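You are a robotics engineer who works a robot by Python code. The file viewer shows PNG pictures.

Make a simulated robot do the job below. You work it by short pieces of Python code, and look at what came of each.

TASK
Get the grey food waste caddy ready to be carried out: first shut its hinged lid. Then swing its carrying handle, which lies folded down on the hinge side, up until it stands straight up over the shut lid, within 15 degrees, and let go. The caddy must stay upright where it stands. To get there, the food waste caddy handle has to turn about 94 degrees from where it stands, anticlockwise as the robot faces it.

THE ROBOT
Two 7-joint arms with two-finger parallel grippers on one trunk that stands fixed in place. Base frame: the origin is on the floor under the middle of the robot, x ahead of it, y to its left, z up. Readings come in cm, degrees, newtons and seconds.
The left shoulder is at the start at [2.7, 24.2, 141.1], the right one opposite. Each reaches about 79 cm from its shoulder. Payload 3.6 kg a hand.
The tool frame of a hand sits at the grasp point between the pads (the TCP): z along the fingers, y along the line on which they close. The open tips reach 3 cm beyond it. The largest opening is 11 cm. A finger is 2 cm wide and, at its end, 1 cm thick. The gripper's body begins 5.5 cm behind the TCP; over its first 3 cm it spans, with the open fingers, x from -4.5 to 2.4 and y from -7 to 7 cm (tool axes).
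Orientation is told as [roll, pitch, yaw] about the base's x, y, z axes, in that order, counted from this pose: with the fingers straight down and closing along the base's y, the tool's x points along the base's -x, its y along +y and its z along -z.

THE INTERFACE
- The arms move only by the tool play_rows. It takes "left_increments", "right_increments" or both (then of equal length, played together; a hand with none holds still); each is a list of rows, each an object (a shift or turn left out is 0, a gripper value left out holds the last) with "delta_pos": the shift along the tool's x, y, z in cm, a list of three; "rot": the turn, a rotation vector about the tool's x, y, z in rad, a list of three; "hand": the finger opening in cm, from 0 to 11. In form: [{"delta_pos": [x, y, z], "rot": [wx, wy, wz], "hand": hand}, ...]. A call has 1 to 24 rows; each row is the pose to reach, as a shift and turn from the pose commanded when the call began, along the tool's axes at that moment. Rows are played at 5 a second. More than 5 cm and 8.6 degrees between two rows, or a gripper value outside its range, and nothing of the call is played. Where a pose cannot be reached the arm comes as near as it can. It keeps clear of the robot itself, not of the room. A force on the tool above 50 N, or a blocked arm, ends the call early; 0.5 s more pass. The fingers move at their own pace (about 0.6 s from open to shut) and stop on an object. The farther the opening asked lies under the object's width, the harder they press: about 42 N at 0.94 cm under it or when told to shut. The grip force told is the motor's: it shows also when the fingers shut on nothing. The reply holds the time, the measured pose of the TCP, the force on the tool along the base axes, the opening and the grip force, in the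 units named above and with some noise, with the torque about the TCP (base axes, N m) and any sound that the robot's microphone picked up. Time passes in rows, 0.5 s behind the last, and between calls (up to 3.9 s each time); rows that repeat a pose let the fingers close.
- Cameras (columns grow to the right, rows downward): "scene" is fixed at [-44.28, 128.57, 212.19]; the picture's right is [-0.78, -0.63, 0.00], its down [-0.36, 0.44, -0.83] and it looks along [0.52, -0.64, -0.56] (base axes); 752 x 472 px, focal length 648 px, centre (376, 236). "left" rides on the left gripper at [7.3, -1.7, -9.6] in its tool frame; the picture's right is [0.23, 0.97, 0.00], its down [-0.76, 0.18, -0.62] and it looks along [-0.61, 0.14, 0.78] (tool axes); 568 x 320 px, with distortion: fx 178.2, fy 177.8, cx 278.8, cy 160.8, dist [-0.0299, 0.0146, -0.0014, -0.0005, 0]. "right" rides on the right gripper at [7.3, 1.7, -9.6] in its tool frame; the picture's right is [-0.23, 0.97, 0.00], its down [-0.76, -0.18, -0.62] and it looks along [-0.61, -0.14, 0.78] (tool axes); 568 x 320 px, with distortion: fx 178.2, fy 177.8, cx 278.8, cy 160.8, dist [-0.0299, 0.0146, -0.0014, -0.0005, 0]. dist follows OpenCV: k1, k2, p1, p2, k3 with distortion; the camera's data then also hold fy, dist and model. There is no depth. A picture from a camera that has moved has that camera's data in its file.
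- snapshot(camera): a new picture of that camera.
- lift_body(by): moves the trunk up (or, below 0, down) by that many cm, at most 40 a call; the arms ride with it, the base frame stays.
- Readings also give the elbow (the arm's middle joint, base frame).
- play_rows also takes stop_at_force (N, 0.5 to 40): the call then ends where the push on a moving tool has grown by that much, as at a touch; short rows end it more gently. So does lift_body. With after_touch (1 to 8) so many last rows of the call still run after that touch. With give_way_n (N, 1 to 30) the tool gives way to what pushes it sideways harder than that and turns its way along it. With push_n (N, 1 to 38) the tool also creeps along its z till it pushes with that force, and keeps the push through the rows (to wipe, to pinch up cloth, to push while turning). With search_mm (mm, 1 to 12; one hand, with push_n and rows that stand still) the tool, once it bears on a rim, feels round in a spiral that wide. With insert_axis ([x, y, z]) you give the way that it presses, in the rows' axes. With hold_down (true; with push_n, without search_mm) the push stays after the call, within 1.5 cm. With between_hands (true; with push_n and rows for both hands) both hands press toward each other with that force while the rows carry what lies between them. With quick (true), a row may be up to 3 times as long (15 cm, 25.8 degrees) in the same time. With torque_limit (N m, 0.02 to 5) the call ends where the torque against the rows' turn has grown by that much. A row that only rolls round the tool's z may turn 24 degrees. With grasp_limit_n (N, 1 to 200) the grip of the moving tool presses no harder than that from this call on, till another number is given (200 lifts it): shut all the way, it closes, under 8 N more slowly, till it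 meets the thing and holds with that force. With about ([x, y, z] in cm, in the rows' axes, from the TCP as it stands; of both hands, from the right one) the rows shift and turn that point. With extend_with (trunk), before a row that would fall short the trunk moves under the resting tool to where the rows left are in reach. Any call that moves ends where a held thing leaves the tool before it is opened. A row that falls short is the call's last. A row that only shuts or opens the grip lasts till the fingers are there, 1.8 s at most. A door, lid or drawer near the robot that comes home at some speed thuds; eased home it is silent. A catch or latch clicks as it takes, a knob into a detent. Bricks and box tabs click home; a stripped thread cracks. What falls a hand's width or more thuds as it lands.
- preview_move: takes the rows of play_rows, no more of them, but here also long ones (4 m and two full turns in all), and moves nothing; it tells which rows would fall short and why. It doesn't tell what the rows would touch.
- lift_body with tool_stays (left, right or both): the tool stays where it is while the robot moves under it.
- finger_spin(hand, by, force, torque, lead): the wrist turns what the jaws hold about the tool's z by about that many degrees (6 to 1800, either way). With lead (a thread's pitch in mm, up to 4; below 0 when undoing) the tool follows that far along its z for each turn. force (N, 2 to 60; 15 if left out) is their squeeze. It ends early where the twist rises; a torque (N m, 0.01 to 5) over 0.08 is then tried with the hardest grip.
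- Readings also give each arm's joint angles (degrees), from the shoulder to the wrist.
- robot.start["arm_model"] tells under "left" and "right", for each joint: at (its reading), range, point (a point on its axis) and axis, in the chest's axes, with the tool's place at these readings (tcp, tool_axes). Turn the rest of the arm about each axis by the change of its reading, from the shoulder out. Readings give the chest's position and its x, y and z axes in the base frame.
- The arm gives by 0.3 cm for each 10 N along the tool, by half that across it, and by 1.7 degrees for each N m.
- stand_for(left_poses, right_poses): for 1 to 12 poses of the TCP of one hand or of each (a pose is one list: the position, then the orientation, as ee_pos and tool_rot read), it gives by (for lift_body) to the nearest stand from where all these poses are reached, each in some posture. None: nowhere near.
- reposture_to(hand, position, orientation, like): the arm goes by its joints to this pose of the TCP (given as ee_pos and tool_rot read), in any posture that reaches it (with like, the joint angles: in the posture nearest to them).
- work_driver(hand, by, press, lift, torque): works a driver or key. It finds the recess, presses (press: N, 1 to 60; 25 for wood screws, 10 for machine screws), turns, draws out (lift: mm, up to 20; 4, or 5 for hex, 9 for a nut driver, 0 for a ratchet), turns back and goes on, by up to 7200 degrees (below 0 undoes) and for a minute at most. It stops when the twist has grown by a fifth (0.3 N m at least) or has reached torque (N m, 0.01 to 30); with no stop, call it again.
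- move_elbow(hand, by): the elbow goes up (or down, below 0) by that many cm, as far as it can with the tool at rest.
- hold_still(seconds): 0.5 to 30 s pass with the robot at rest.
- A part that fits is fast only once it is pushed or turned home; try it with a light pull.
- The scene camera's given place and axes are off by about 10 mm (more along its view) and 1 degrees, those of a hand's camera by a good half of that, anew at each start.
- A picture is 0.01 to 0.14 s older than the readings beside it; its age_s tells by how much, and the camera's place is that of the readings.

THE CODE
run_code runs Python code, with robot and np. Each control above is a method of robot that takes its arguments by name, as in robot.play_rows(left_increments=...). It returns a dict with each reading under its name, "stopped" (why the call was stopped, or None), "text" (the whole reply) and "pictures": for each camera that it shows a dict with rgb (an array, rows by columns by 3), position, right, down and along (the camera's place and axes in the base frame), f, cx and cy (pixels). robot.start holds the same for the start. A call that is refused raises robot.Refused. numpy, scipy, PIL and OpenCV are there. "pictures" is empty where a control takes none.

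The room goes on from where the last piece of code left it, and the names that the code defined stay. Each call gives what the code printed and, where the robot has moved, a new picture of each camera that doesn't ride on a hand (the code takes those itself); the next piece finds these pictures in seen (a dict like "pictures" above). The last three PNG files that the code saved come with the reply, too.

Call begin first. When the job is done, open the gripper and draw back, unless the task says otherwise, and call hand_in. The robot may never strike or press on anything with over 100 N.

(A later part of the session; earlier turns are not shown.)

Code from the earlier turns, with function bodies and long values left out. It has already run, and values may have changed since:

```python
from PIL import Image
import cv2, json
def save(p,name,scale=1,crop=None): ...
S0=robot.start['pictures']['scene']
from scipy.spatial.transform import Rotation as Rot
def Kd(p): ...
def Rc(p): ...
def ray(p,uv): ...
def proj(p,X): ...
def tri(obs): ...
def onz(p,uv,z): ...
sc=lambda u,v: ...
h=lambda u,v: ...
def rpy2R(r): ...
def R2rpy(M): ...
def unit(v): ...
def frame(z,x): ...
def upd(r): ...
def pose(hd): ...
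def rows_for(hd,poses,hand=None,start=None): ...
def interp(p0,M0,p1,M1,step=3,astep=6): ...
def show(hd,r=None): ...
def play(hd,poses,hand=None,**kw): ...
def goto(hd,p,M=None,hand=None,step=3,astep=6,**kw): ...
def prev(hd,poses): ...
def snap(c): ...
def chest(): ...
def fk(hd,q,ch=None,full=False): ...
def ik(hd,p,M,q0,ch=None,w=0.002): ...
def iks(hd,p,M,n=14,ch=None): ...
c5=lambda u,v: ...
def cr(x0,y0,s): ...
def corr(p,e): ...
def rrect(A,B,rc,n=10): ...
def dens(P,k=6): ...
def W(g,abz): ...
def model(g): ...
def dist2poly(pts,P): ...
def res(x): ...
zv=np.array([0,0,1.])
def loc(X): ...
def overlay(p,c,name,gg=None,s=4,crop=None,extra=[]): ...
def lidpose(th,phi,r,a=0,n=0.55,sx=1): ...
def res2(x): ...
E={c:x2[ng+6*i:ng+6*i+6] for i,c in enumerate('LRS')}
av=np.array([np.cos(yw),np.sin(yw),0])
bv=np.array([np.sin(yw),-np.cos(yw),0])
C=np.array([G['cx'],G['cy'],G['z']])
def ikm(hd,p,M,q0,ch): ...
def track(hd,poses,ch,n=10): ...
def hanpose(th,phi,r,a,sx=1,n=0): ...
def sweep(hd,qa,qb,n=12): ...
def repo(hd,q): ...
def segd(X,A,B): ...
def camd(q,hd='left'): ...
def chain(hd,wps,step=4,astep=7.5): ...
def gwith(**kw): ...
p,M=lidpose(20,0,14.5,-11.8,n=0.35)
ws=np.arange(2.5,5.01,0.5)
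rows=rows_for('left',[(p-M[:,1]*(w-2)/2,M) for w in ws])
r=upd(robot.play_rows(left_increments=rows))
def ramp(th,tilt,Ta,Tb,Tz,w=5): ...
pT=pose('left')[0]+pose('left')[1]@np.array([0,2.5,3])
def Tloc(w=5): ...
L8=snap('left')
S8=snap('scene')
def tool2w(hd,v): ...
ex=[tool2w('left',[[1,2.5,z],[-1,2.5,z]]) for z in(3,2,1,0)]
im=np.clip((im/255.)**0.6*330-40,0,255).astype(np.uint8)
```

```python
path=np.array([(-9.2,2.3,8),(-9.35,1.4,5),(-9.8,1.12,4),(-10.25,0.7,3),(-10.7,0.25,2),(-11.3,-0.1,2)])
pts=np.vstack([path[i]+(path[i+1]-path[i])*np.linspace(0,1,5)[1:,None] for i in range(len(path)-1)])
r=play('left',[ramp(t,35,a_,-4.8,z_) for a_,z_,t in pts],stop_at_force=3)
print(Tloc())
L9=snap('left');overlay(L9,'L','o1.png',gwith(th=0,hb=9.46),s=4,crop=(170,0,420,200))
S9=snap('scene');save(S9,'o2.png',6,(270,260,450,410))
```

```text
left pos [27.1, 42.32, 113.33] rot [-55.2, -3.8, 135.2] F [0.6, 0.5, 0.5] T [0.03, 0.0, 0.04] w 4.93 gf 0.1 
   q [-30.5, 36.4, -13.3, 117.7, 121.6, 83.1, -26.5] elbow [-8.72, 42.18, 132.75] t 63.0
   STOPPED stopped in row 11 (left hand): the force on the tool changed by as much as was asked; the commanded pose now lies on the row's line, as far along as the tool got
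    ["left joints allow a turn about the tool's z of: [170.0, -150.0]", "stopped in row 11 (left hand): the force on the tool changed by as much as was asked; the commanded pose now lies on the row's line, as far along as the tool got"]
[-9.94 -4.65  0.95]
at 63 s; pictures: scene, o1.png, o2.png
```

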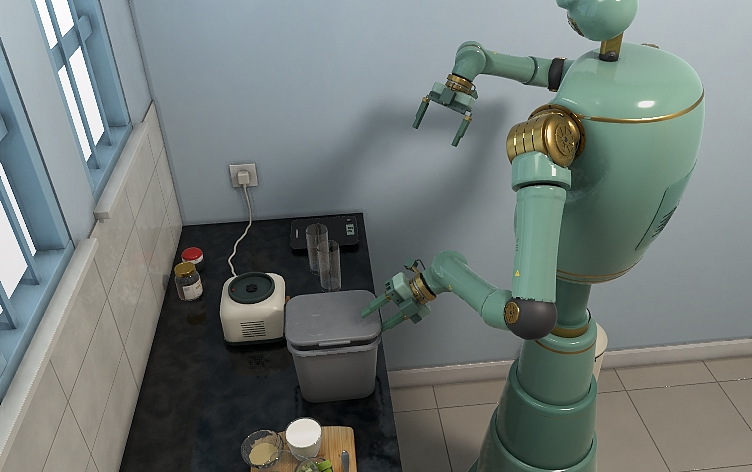

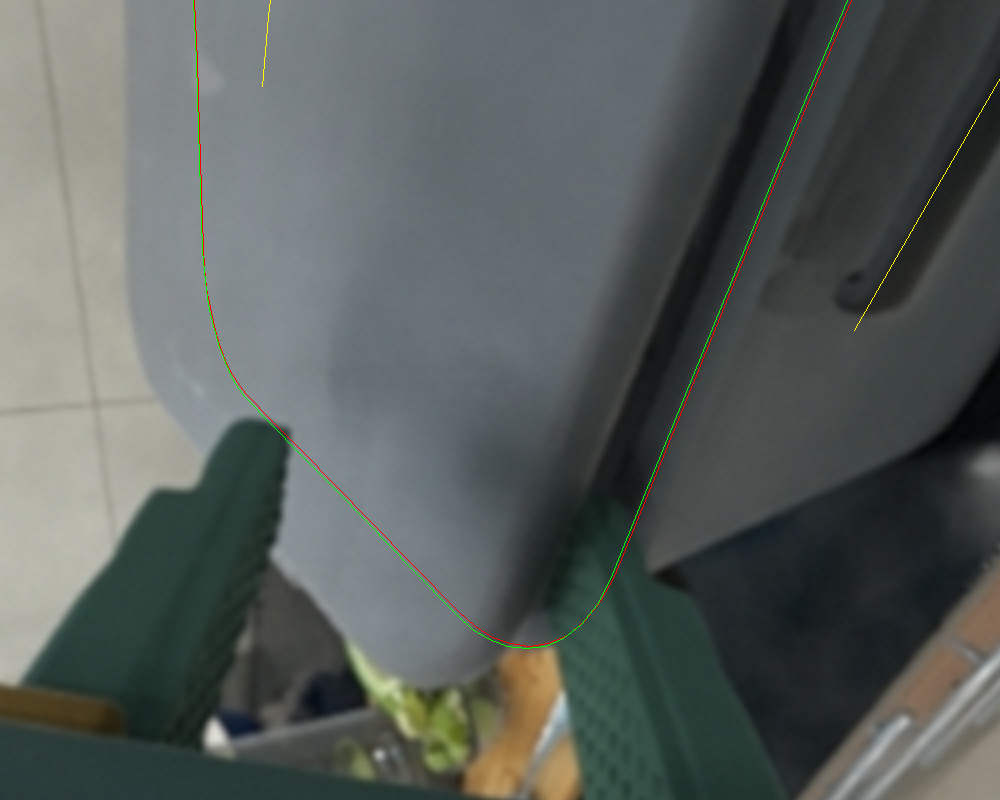

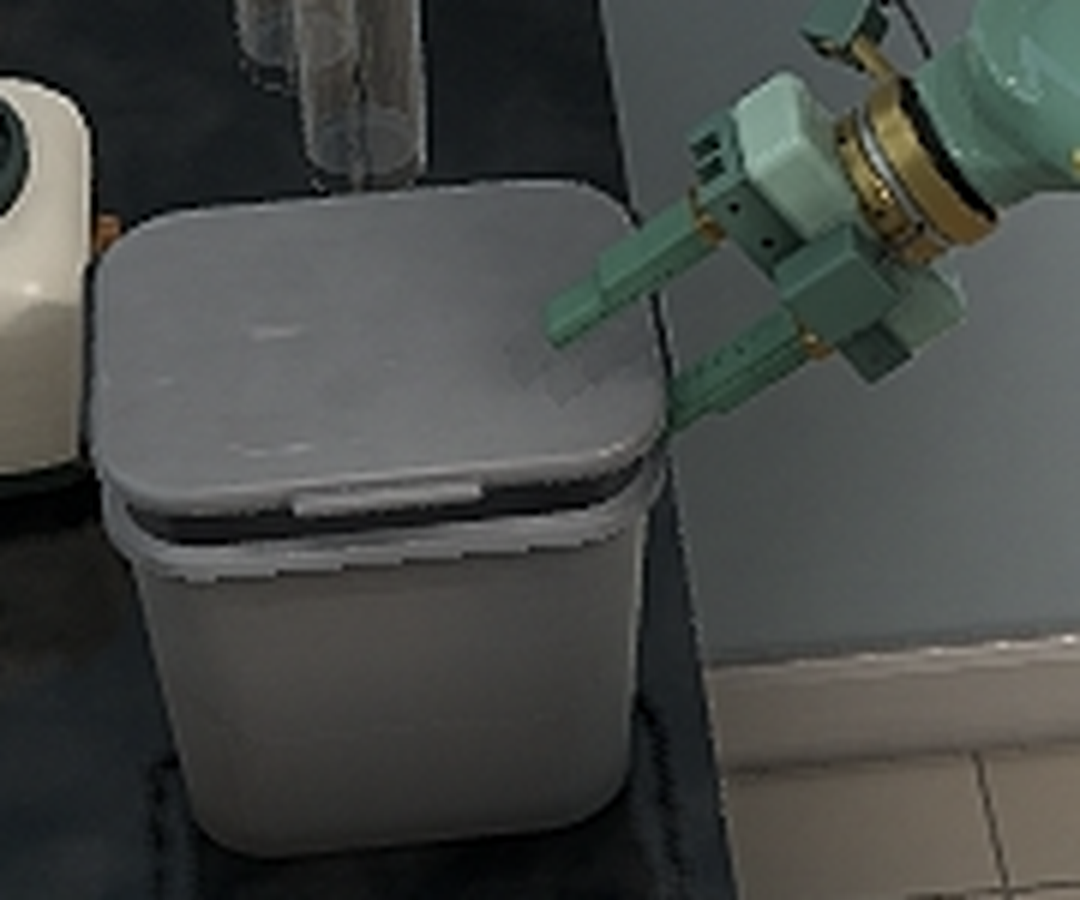

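```python
path=np.array([(-9.94,0.97,4),(-10.35,0.92,3),(-10.7,0.58,3),(-11.05,0.22,2),(-11.7,0.0,2)])
pts=np.vstack([path[i]+(path[i+1]-path[i])*np.linspace(0,1,6)[1:,None] for i in range(len(path)-1)])
r=play('left',[ramp(t,35,a_,-4.7,z_) for a_,z_,t in pts],stop_at_force=3)
print(Tloc())
L9=snap('left');overlay(L9,'L','o1.png',gwith(th=0,hb=9.46),s=4,crop=(170,0,420,200))
S9=snap('scene');save(S9,'o2.png',6,(270,260,450,410))
```

```text
left pos [26.73, 42.18, 113.48] rot [-54.8, -2.9, 135.1] F [0.6, 0.2, 2.5] T [0.04, -0.03, 0.04] w 4.93 gf 0.1 
   q [-31.4, 36.5, -13.1, 118.3, 122.0, 82.6, -25.4] elbow [-8.74, 41.98, 133.49] t 65.2
   STOPPED stopped in row 8 (left hand): the force on the tool changed by as much as was asked; the commanded pose now lies on the row's line, as far along as the tool got
    ["left joints allow a turn about the tool's z of: [170.0, -150.0]", "stopped in row 8 (left hand): the force on the tool changed by as much as was asked; the commanded pose now lies on the row's line, as far along as the tool got"]
[-10.32  -4.75   1.09]
at 65 s; pictures: scene, o1.png, o2.png
```

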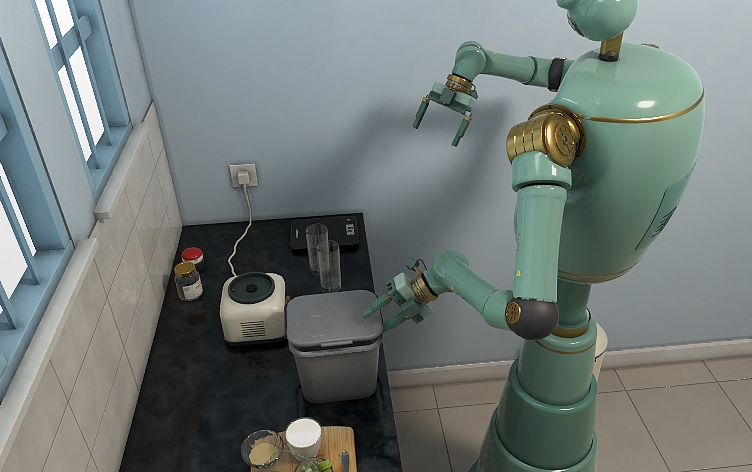

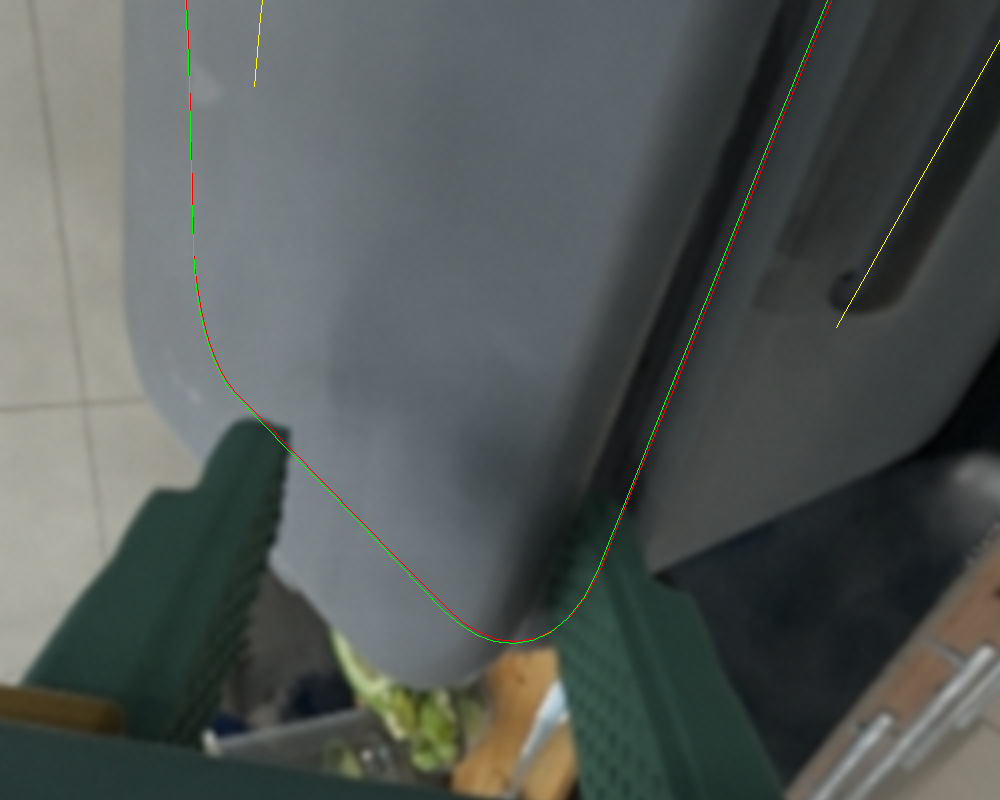

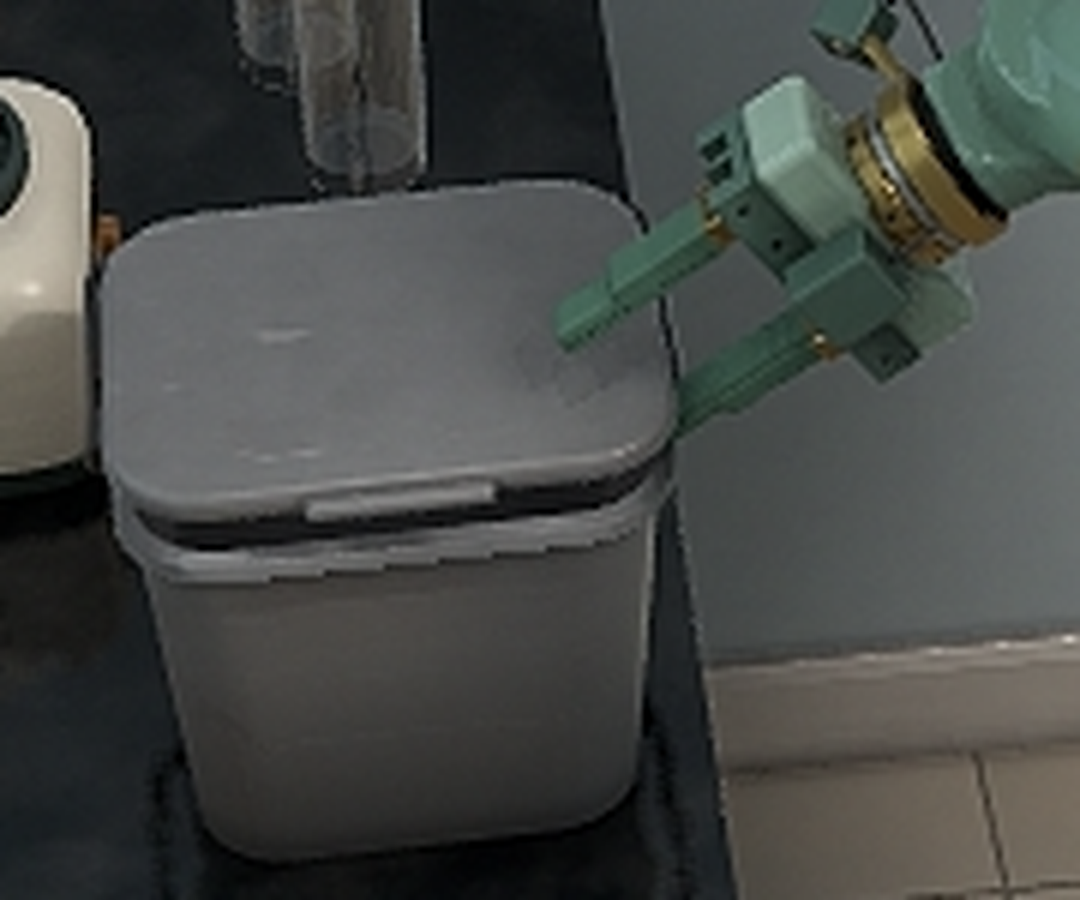

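```python
r=play('left',[ramp(3,35,-10.3,-4.75,z_) for z_ in(1.2,1.35,1.5,1.5,1.5)])
print(Tloc())
S10=snap('scene');save(S10,'o2.png',6,(270,260,450,410))
L10=snap('left');overlay(L10,'L','o1.png',gwith(th=0,hb=9.46),s=4,crop=(170,0,420,200))
def shift(A,B,box):
    a=cv2.cvtColor(np.asarray(A['rgb']).astype(np.uint8),cv2.COLOR_RGB2GRAY).astype(np.float32);b=cv2.cvtColor(np.asarray(B['rgb']).astype(np.uint8),cv2.COLOR_RGB2GRAY).astype(np.float32)
    x0_,y0_,x1_,y1_=box;wm=np.eye(2,3,dtype=np.float32)
    cc,wm=cv2.findTransformECC(a[y0_:y1_,x0_:x1_],b[y0_:y1_,x0_:x1_],wm,cv2.MOTION_TRANSLATION);return wm[:,2].round(2)
for nm,S in(('8',S8),('9',S9),('10',S10)): print(nm,shift(S0,S,(292,378,322,410)),shift(S0,S,(355,378,382,408)))
```

```text
left pos [26.74, 42.08, 113.75] rot [-55.1, -2.9, 134.9] F [-0.5, -1.7, -0.4] T [-0.01, -0.02, -0.01] w 5.01 gf 0.6 
   q [-31.5, 36.7, -12.9, 118.9, 121.7, 83.0, -25.7] elbow [-8.92, 42.37, 133.3] t 66.2
    ["left joints allow a turn about the tool's z of: [170.0, -150.0]"]
[-10.37  -4.67   1.36]
8 [-0.18  0.16] [-0.27 -0.15]
9 [1.35 0.77] [1.23 0.55]
10 [1.04 0.67] [1.07 0.51]
at 66 s; pictures: scene, o2.png, o1.png
```

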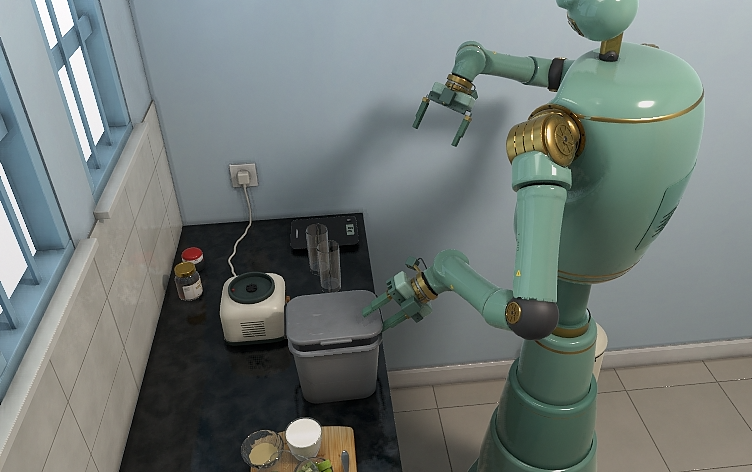

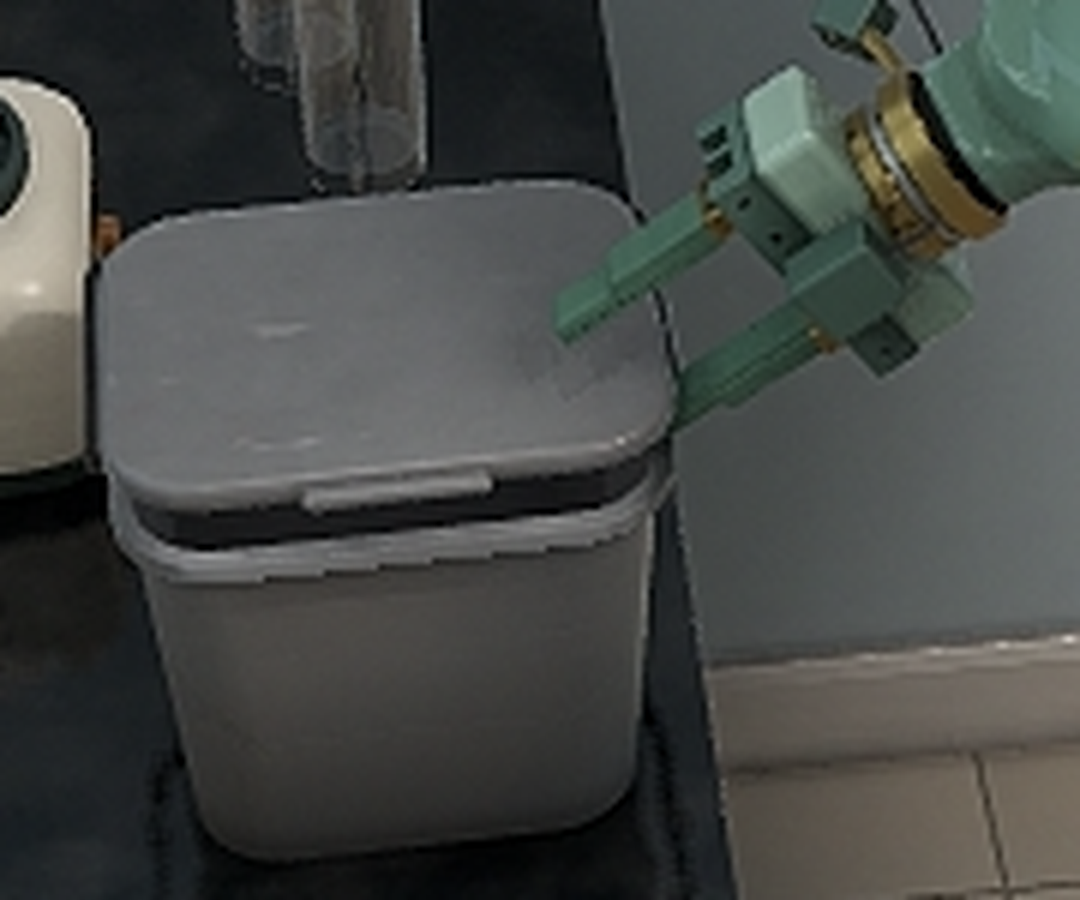

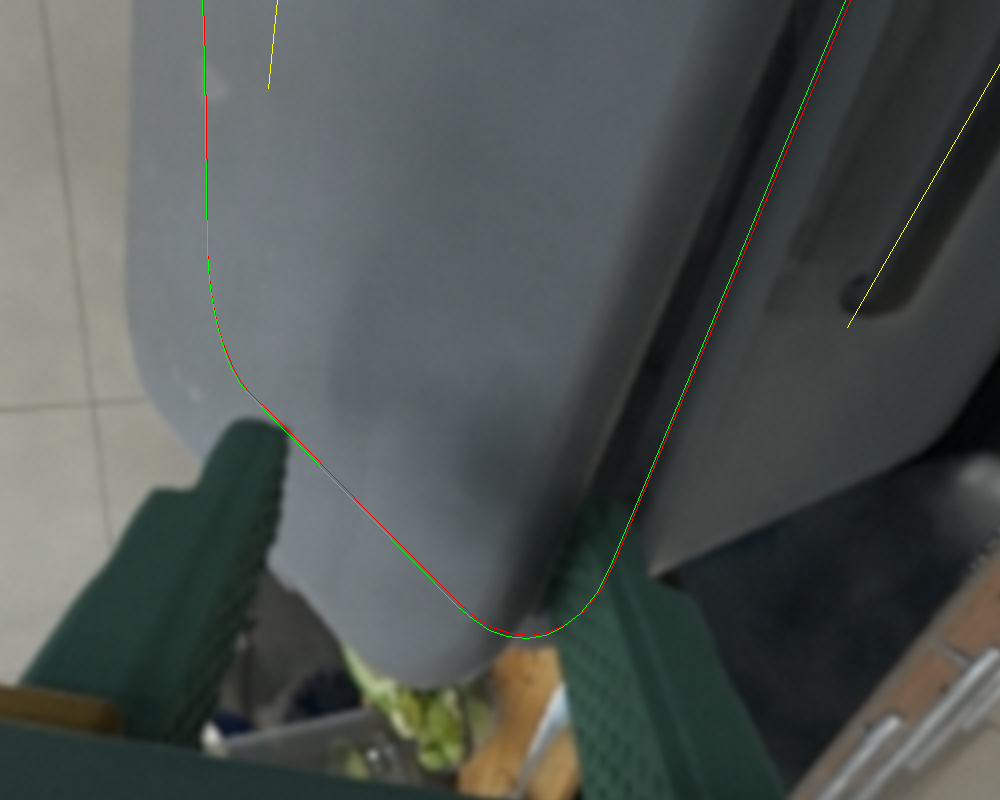

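```python
path=np.array([(-10.35,1.4,3),(-10.75,1.3,3),(-10.95,0.85,3),(-11.2,0.4,2),(-11.9,0.1,2)])
pts=np.vstack([path[i]+(path[i+1]-path[i])*np.linspace(0,1,6)[1:,None] for i in range(len(path)-1)])
r=play('left',[ramp(t,35,a_,-4.7,z_) for a_,z_,t in pts],stop_at_force=2.5)
print(Tloc())
L9=snap('left');overlay(L9,'L','o1.png',gwith(th=0,hb=9.46),s=4,crop=(170,0,420,200))
S9=snap('scene');save(S9,'o2.png',6,(270,260,450,410))
print(shift(S0,S9,(292,378,322,410)),shift(S0,S9,(355,378,382,408)))
```

```text
left pos [25.74, 41.06, 112.54] rot [-54.9, -1.7, 135.7] F [-0.3, 0.9, 0.6] T [-0.02, 0.02, 0.02] w 5.01 gf 0.1 
   q [-32.5, 34.6, -14.3, 117.7, 119.0, 81.7, -22.6] elbow [-9.44, 41.38, 133.08] t 70.6
    ["left joints allow a turn about the tool's z of: [170.0, -160.0]"]
[-11.81  -4.59   0.15]
[1.   0.73] [0.85 0.58]
at 71 s; pictures: scene, o1.png, o2.png
```

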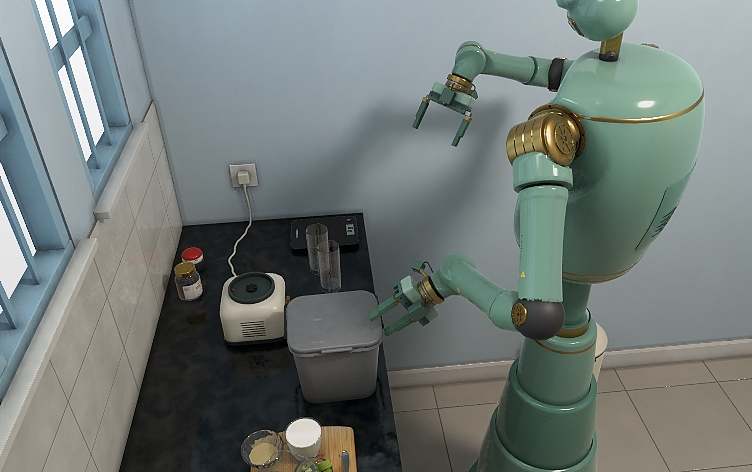

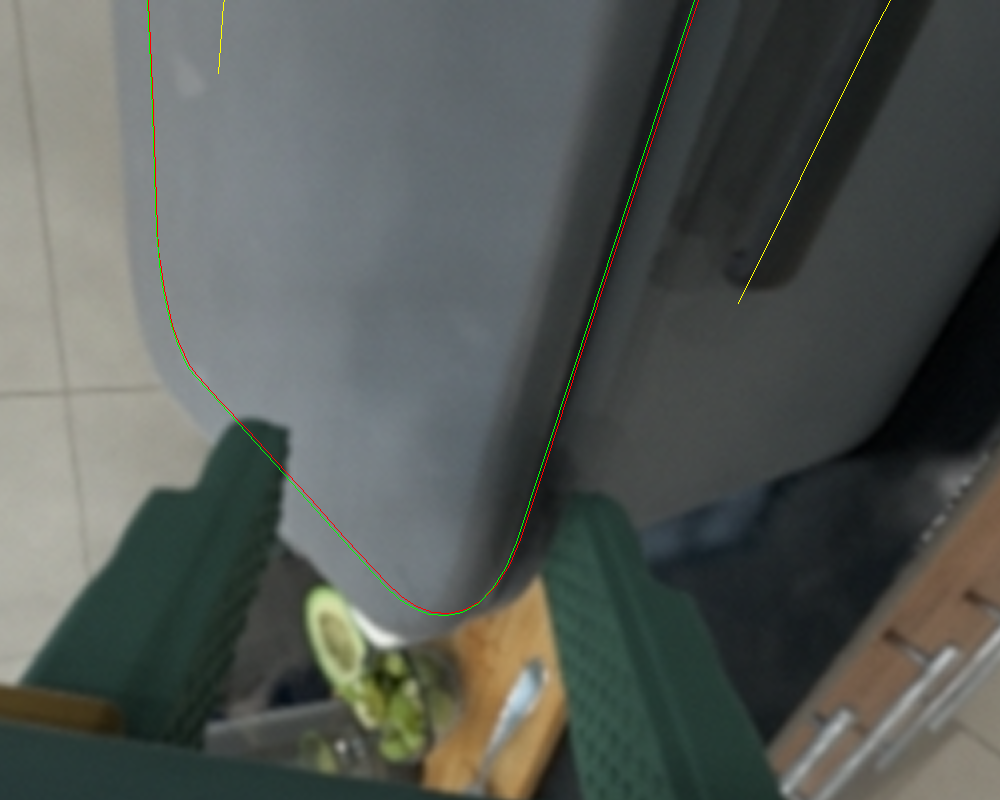

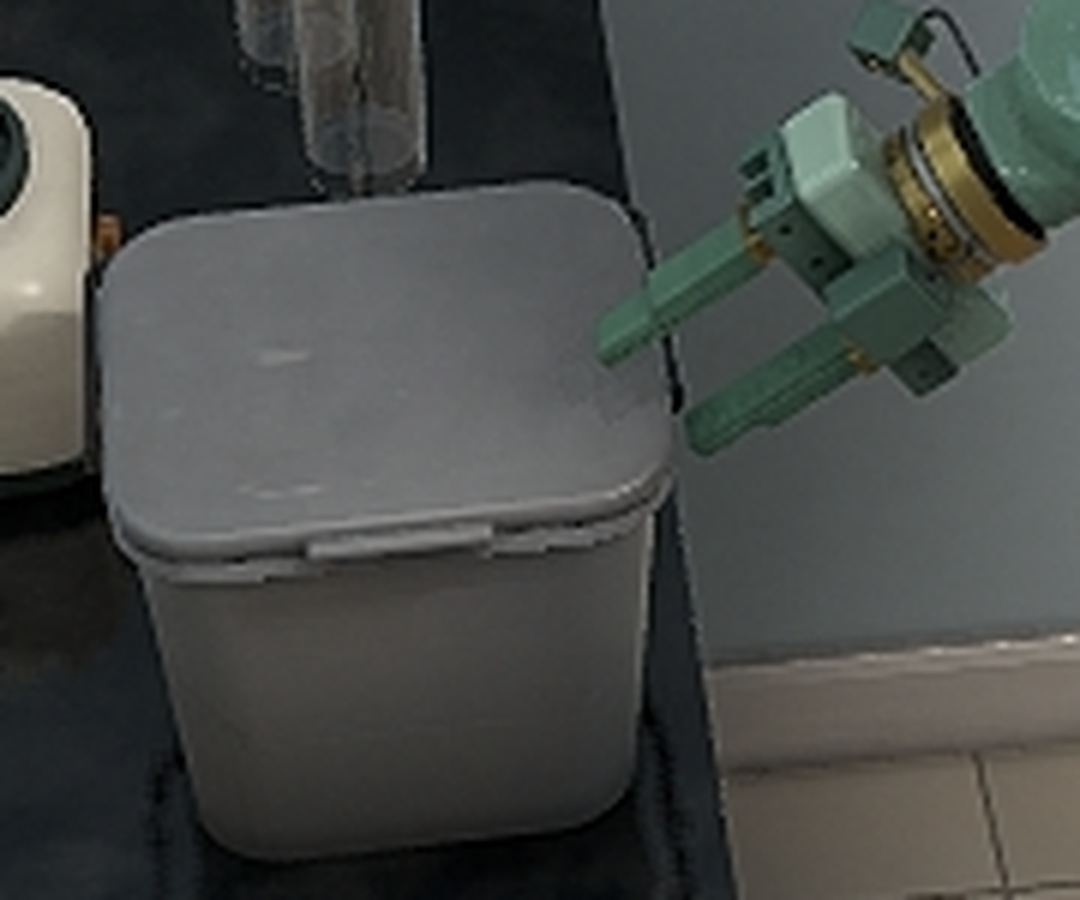

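```python
p,M=pose('left')
Mv=lidpose(0,0,14.5)[1]
ps=chain('left',[(p-6*av,M),(C-21*av-2*bv-1.2*zv,Mv)],step=2,astep=5)
rr=prev('left',ps)
if 'every row' in rr['text']:
    play('left',ps,hand=8);print(loc(pose('left')[0]))
    L11=snap('left');overlay(L11,'L','o1.png',gwith(th=0,hb=9.46),s=2);save(L11,'o2.png',5,(190,0,400,200))
```

```text
every row is in reach
left pos [21.56, 33.5, 107.4] rot [-90.1, -0.3, 134.9] F [0.0, 0.0, -0.5] T [-0.01, -0.02, 0.01] w 7.99 gf 0.0 
   q [-26.5, 14.1, -26.9, 79.9, 51.3, 94.5, 12.2] elbow [-9.14, 30.49, 128.22] t 73.4
    ["left joints allow a turn about the tool's z of: [130.0, -190.0]"]
[-21.13  -2.1   -1.22]
at 73 s; pictures: scene, o1.png, o2.png
```

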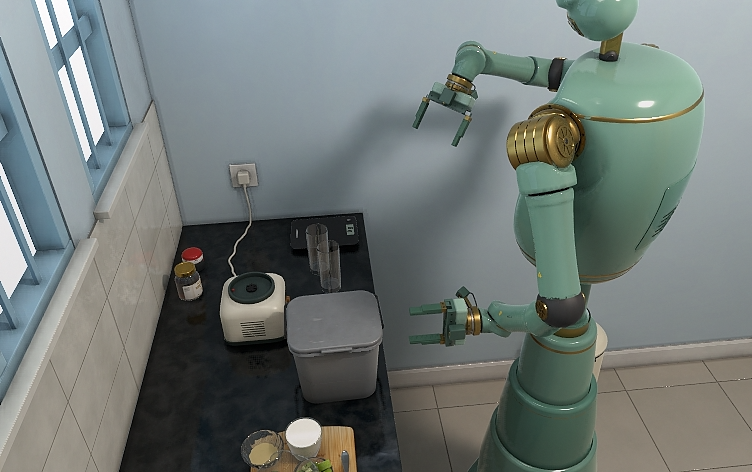

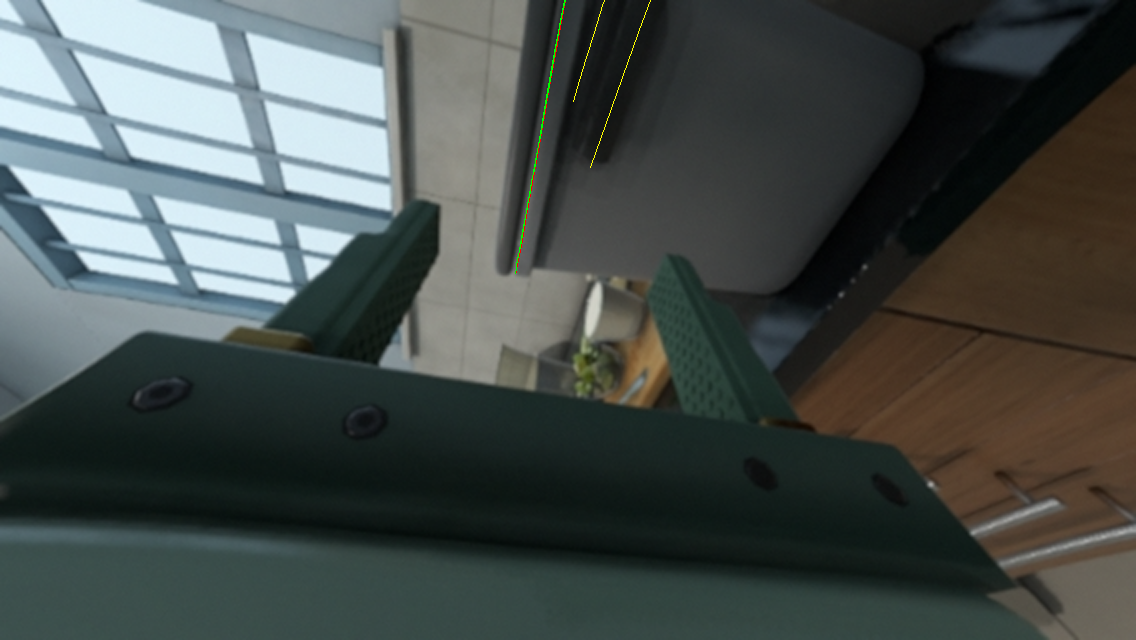

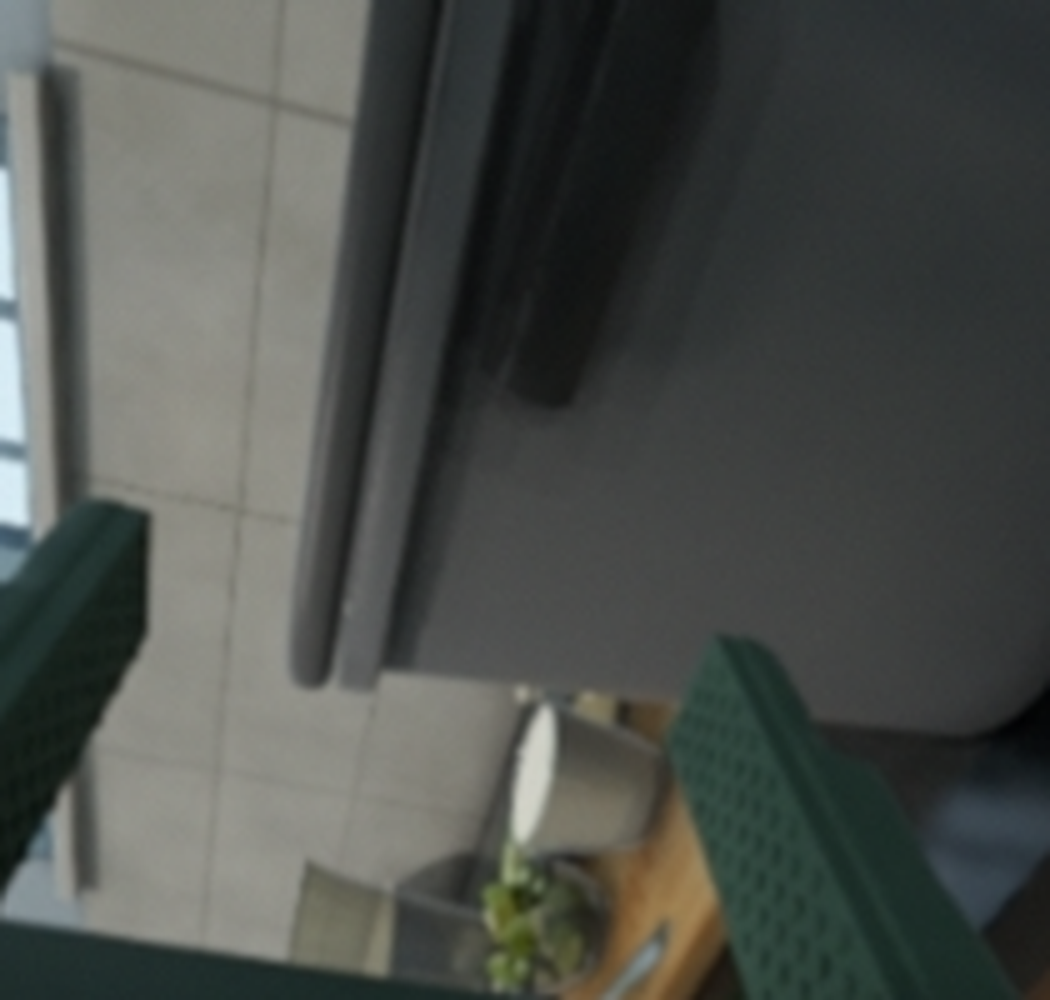

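```python
p,M=pose('left')
ps=chain('left',[ramp(0,20,-16,-4,5,w=0),ramp(0,35,-5,-4,4.5,w=0)],step=2.5,astep=5)
rr=prev('left',ps+[ramp(0,35,-5,-4,1.5,w=0)])
if 'every row' in rr['text']:
    play('left',ps,hand=0.4)
    r=play('left',[ramp(0,35,-5,-4,z_,w=0) for z_ in np.r_[3.8,3.2,np.arange(2.9,1.2,-0.1)]],stop_at_force=5)
    print(Tloc(0))
    S11=snap('scene');save(S11,'o2.png',6,(270,260,450,410))
    p,M=pose('left');play('left',[(p+zv*k,M) for k in(0.5,1.5,3,4)])
    print(shift(S0,S11,(292,378,322,410)),shift(S0,S11,(355,378,382,408)),'tab',shift(S9,S11,(316,342,358,358)))
```

```text
every row is in reach
left pos [29.79, 44.75, 114.97] rot [-55.0, -0.2, 134.9] F [0.6, 0.2, 0.0] T [0.0, 0.01, -0.02] w 0.31 gf 0.1 
   q [-28.3, 40.1, -9.8, 117.0, 130.0, 79.0, -24.6] elbow [-7.06, 43.99, 134.11] t 76.0
    ["left joints allow a turn about the tool's z of: [170.0, -140.0]"]
left pos [29.95, 44.27, 112.84] rot [-55.1, 0.2, 135.5] F [-0.4, 0.8, 2.9] T [0.07, 0.01, -0.01] w 0.29 gf 0.0 
   q [-26.8, 37.7, -11.5, 112.7, 128.3, 76.2, -21.9] elbow [-6.56, 42.96, 132.79] t 78.6
   STOPPED stopped in row 10 (left hand): the force on the tool changed by as much as was asked; the commanded pose now lies on the row's line, as far along as the tool got
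    ["left joints allow a turn about the tool's z of: [180.0, -140.0]", "stopped in row 10 (left hand): the force on the tool changed by as much as was asked; the commanded pose now lies on the row's line, as far along as the tool got"]
[-5.12 -3.76  2.5 ]
left pos [30.19, 44.38, 116.65] rot [-54.9, 0.4, 135.5] F [-0.1, -0.7, -0.1] T [0.0, -0.01, -0.01] w 0.33 gf 0.0 
   q [-28.5, 41.0, -8.7, 120.5, 130.8, 82.6, -27.4] elbow [-6.97, 44.25, 134.68] t 79.8
    ["left joints allow a turn about the tool's z of: [170.0, -130.0]"]
[1.01 0.78] [1.2  0.54] tab [0.02 0.01]
at 80 s; pictures: scene, o2.png
```

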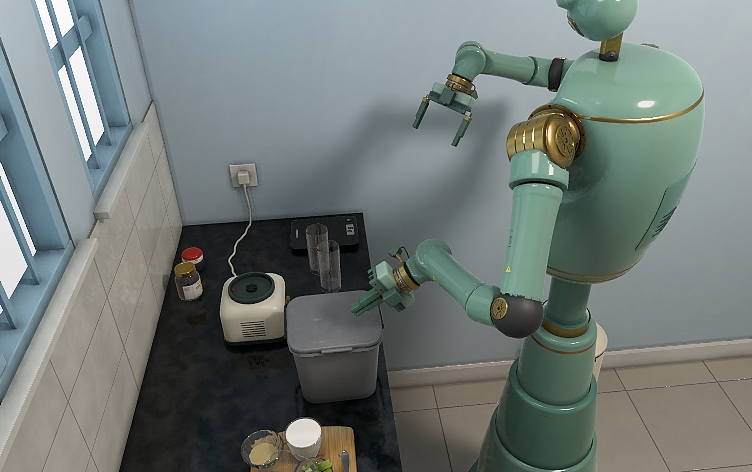

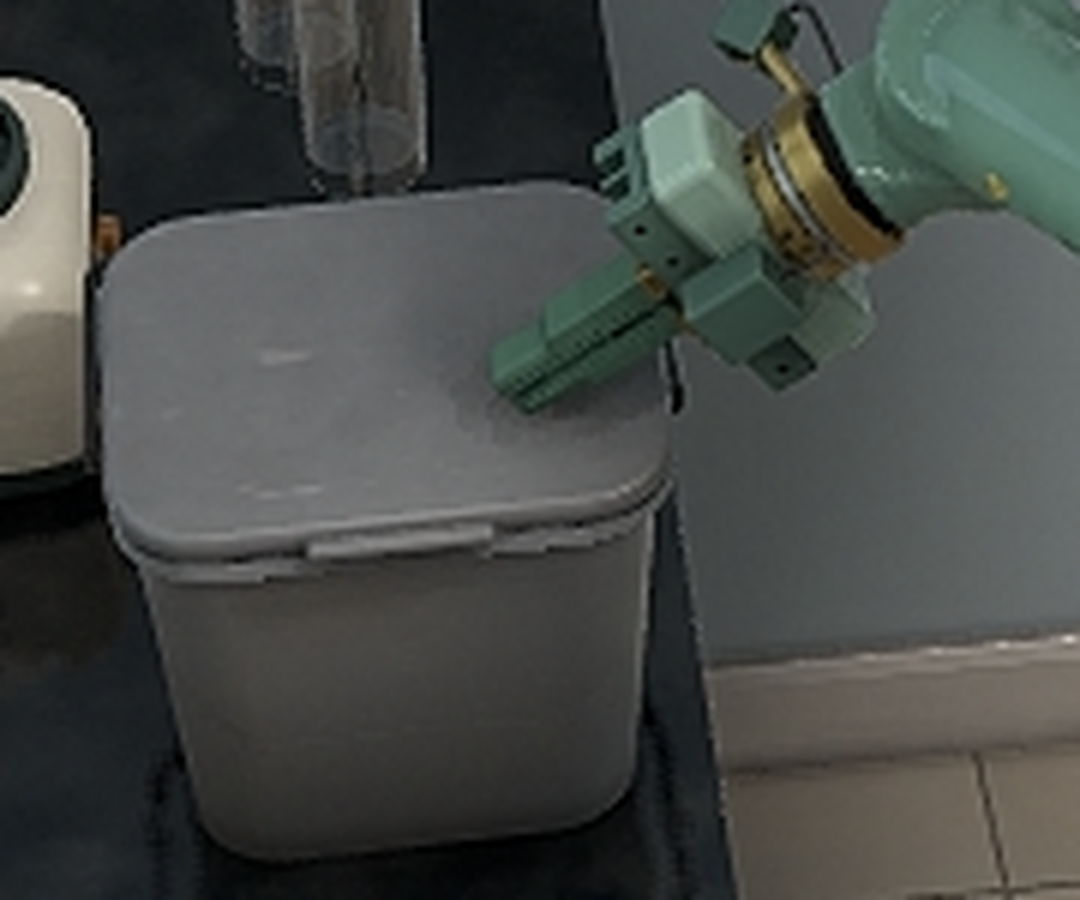

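```python
C0=C.copy();C=C0-0.27*av-0.25*bv
g=gwith(cx=C[0],cy=C[1],th=0,hb=9.46)
p,M=pose('left')
ph,Mh=hanpose(-4.5,0,12.5,-18,sx=-1)
ps=chain('left',[(p-8*av+1*zv,M),(C-19*av+6*bv+4*zv,Mv),(ph,Mh)],step=2.5,astep=5)
print(len(ps))
rr=prev('left',ps[:24])
if 'every row' in rr['text']:
    play('left',ps,hand=5,stop_at_force=None) if False else play('left',ps,hand=5)
    print(loc(pose('left')[0]))
    L12=snap('left');overlay(L12,'L','o1.png',s=5,crop=(190,0,400,200))
    R12=snap('right');overlay(R12,'R','o2.png',s=5,crop=(200,30,400,200))
    prev('left',[hanpose(t,0,12.5,-10,sx=-1) for t in np.linspace(-4.5,95,20)])
```

```text
17
every row is in reach
left pos [33.67, 25.4, 104.93] rot [-90.3, -4.7, 134.7] F [0.6, 0.5, 0.1] T [-0.02, -0.01, 0.03] w 5.01 gf 0.1 
   q [-3.2, 0.8, -31.5, 53.9, 51.0, 96.1, 6.3] elbow [3.0, 23.05, 125.31] t 83.5
    ["left joints allow a turn about the tool's z of: [50.0, -170.0]"]
[-18.06  12.45  -3.69]
every row is in reach
at 84 s; pictures: scene, o1.png, o2.png
```

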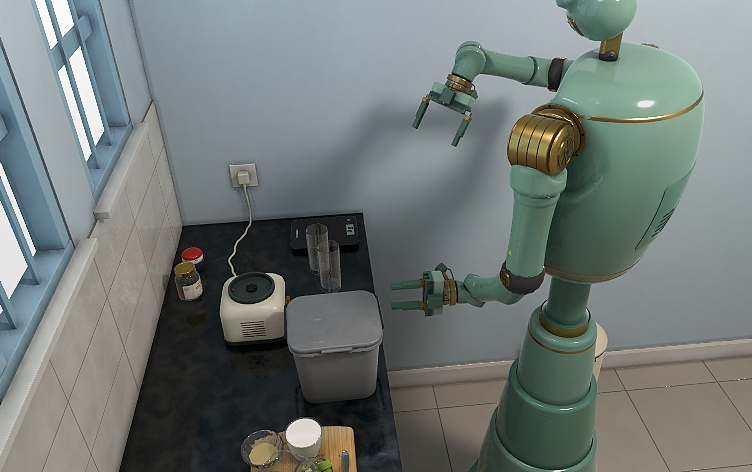

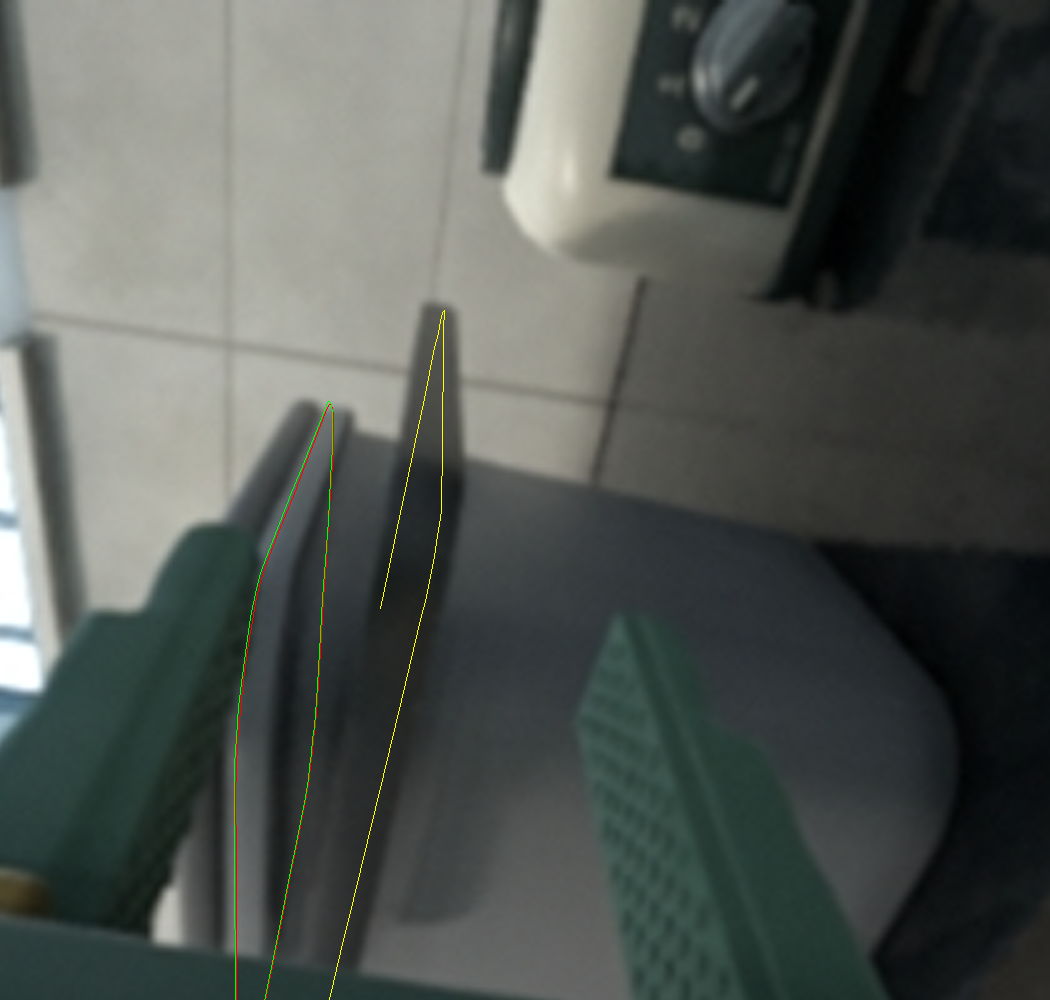

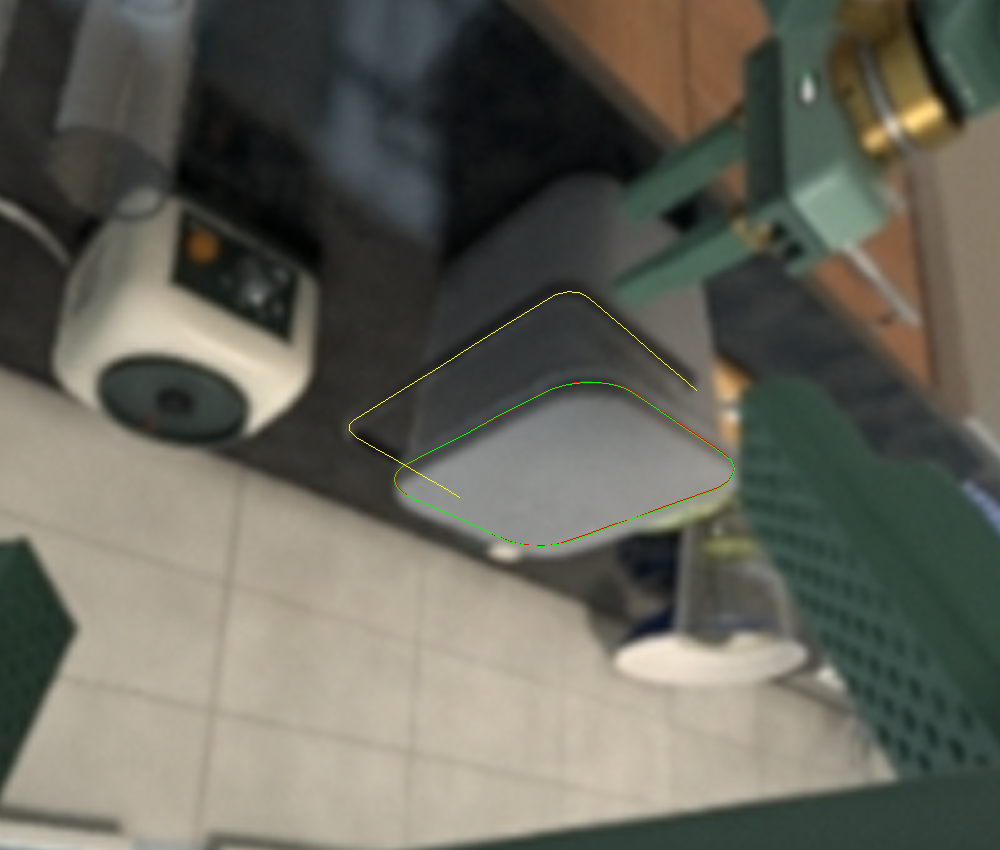

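```python
PZ=-2.6
ph,Mh=hanpose(-4,0,12.6,-10,sx=-1)
r=goto('left',ph,Mh,hand=4,step=0.8,stop_at_force=3)
print(loc(pose('left')[0]))
g=gwith(pz=PZ,hth=-4)
L13=snap('left');overlay(L13,'L','o1.png',s=5,crop=(190,0,400,200))
R13=snap('right');overlay(R13,'R','o2.png',s=6,crop=(240,50,400,170))
```

```text
left pos [39.25, 31.1, 105.07] rot [-89.7, -4.0, 135.2] F [0.4, -0.6, 0.6] T [-0.01, 0.01, -0.01] w 4.02 gf 0.0 
   q [4.2, 4.8, -28.6, 49.1, 58.7, 87.3, 11.8] elbow [6.91, 25.51, 125.86] t 87.1
    ["left joints allow a turn about the tool's z of: [160.0, -160.0]"]
[-10.08  12.38  -3.55]
at 87 s; pictures: scene, o1.png, o2.png
```

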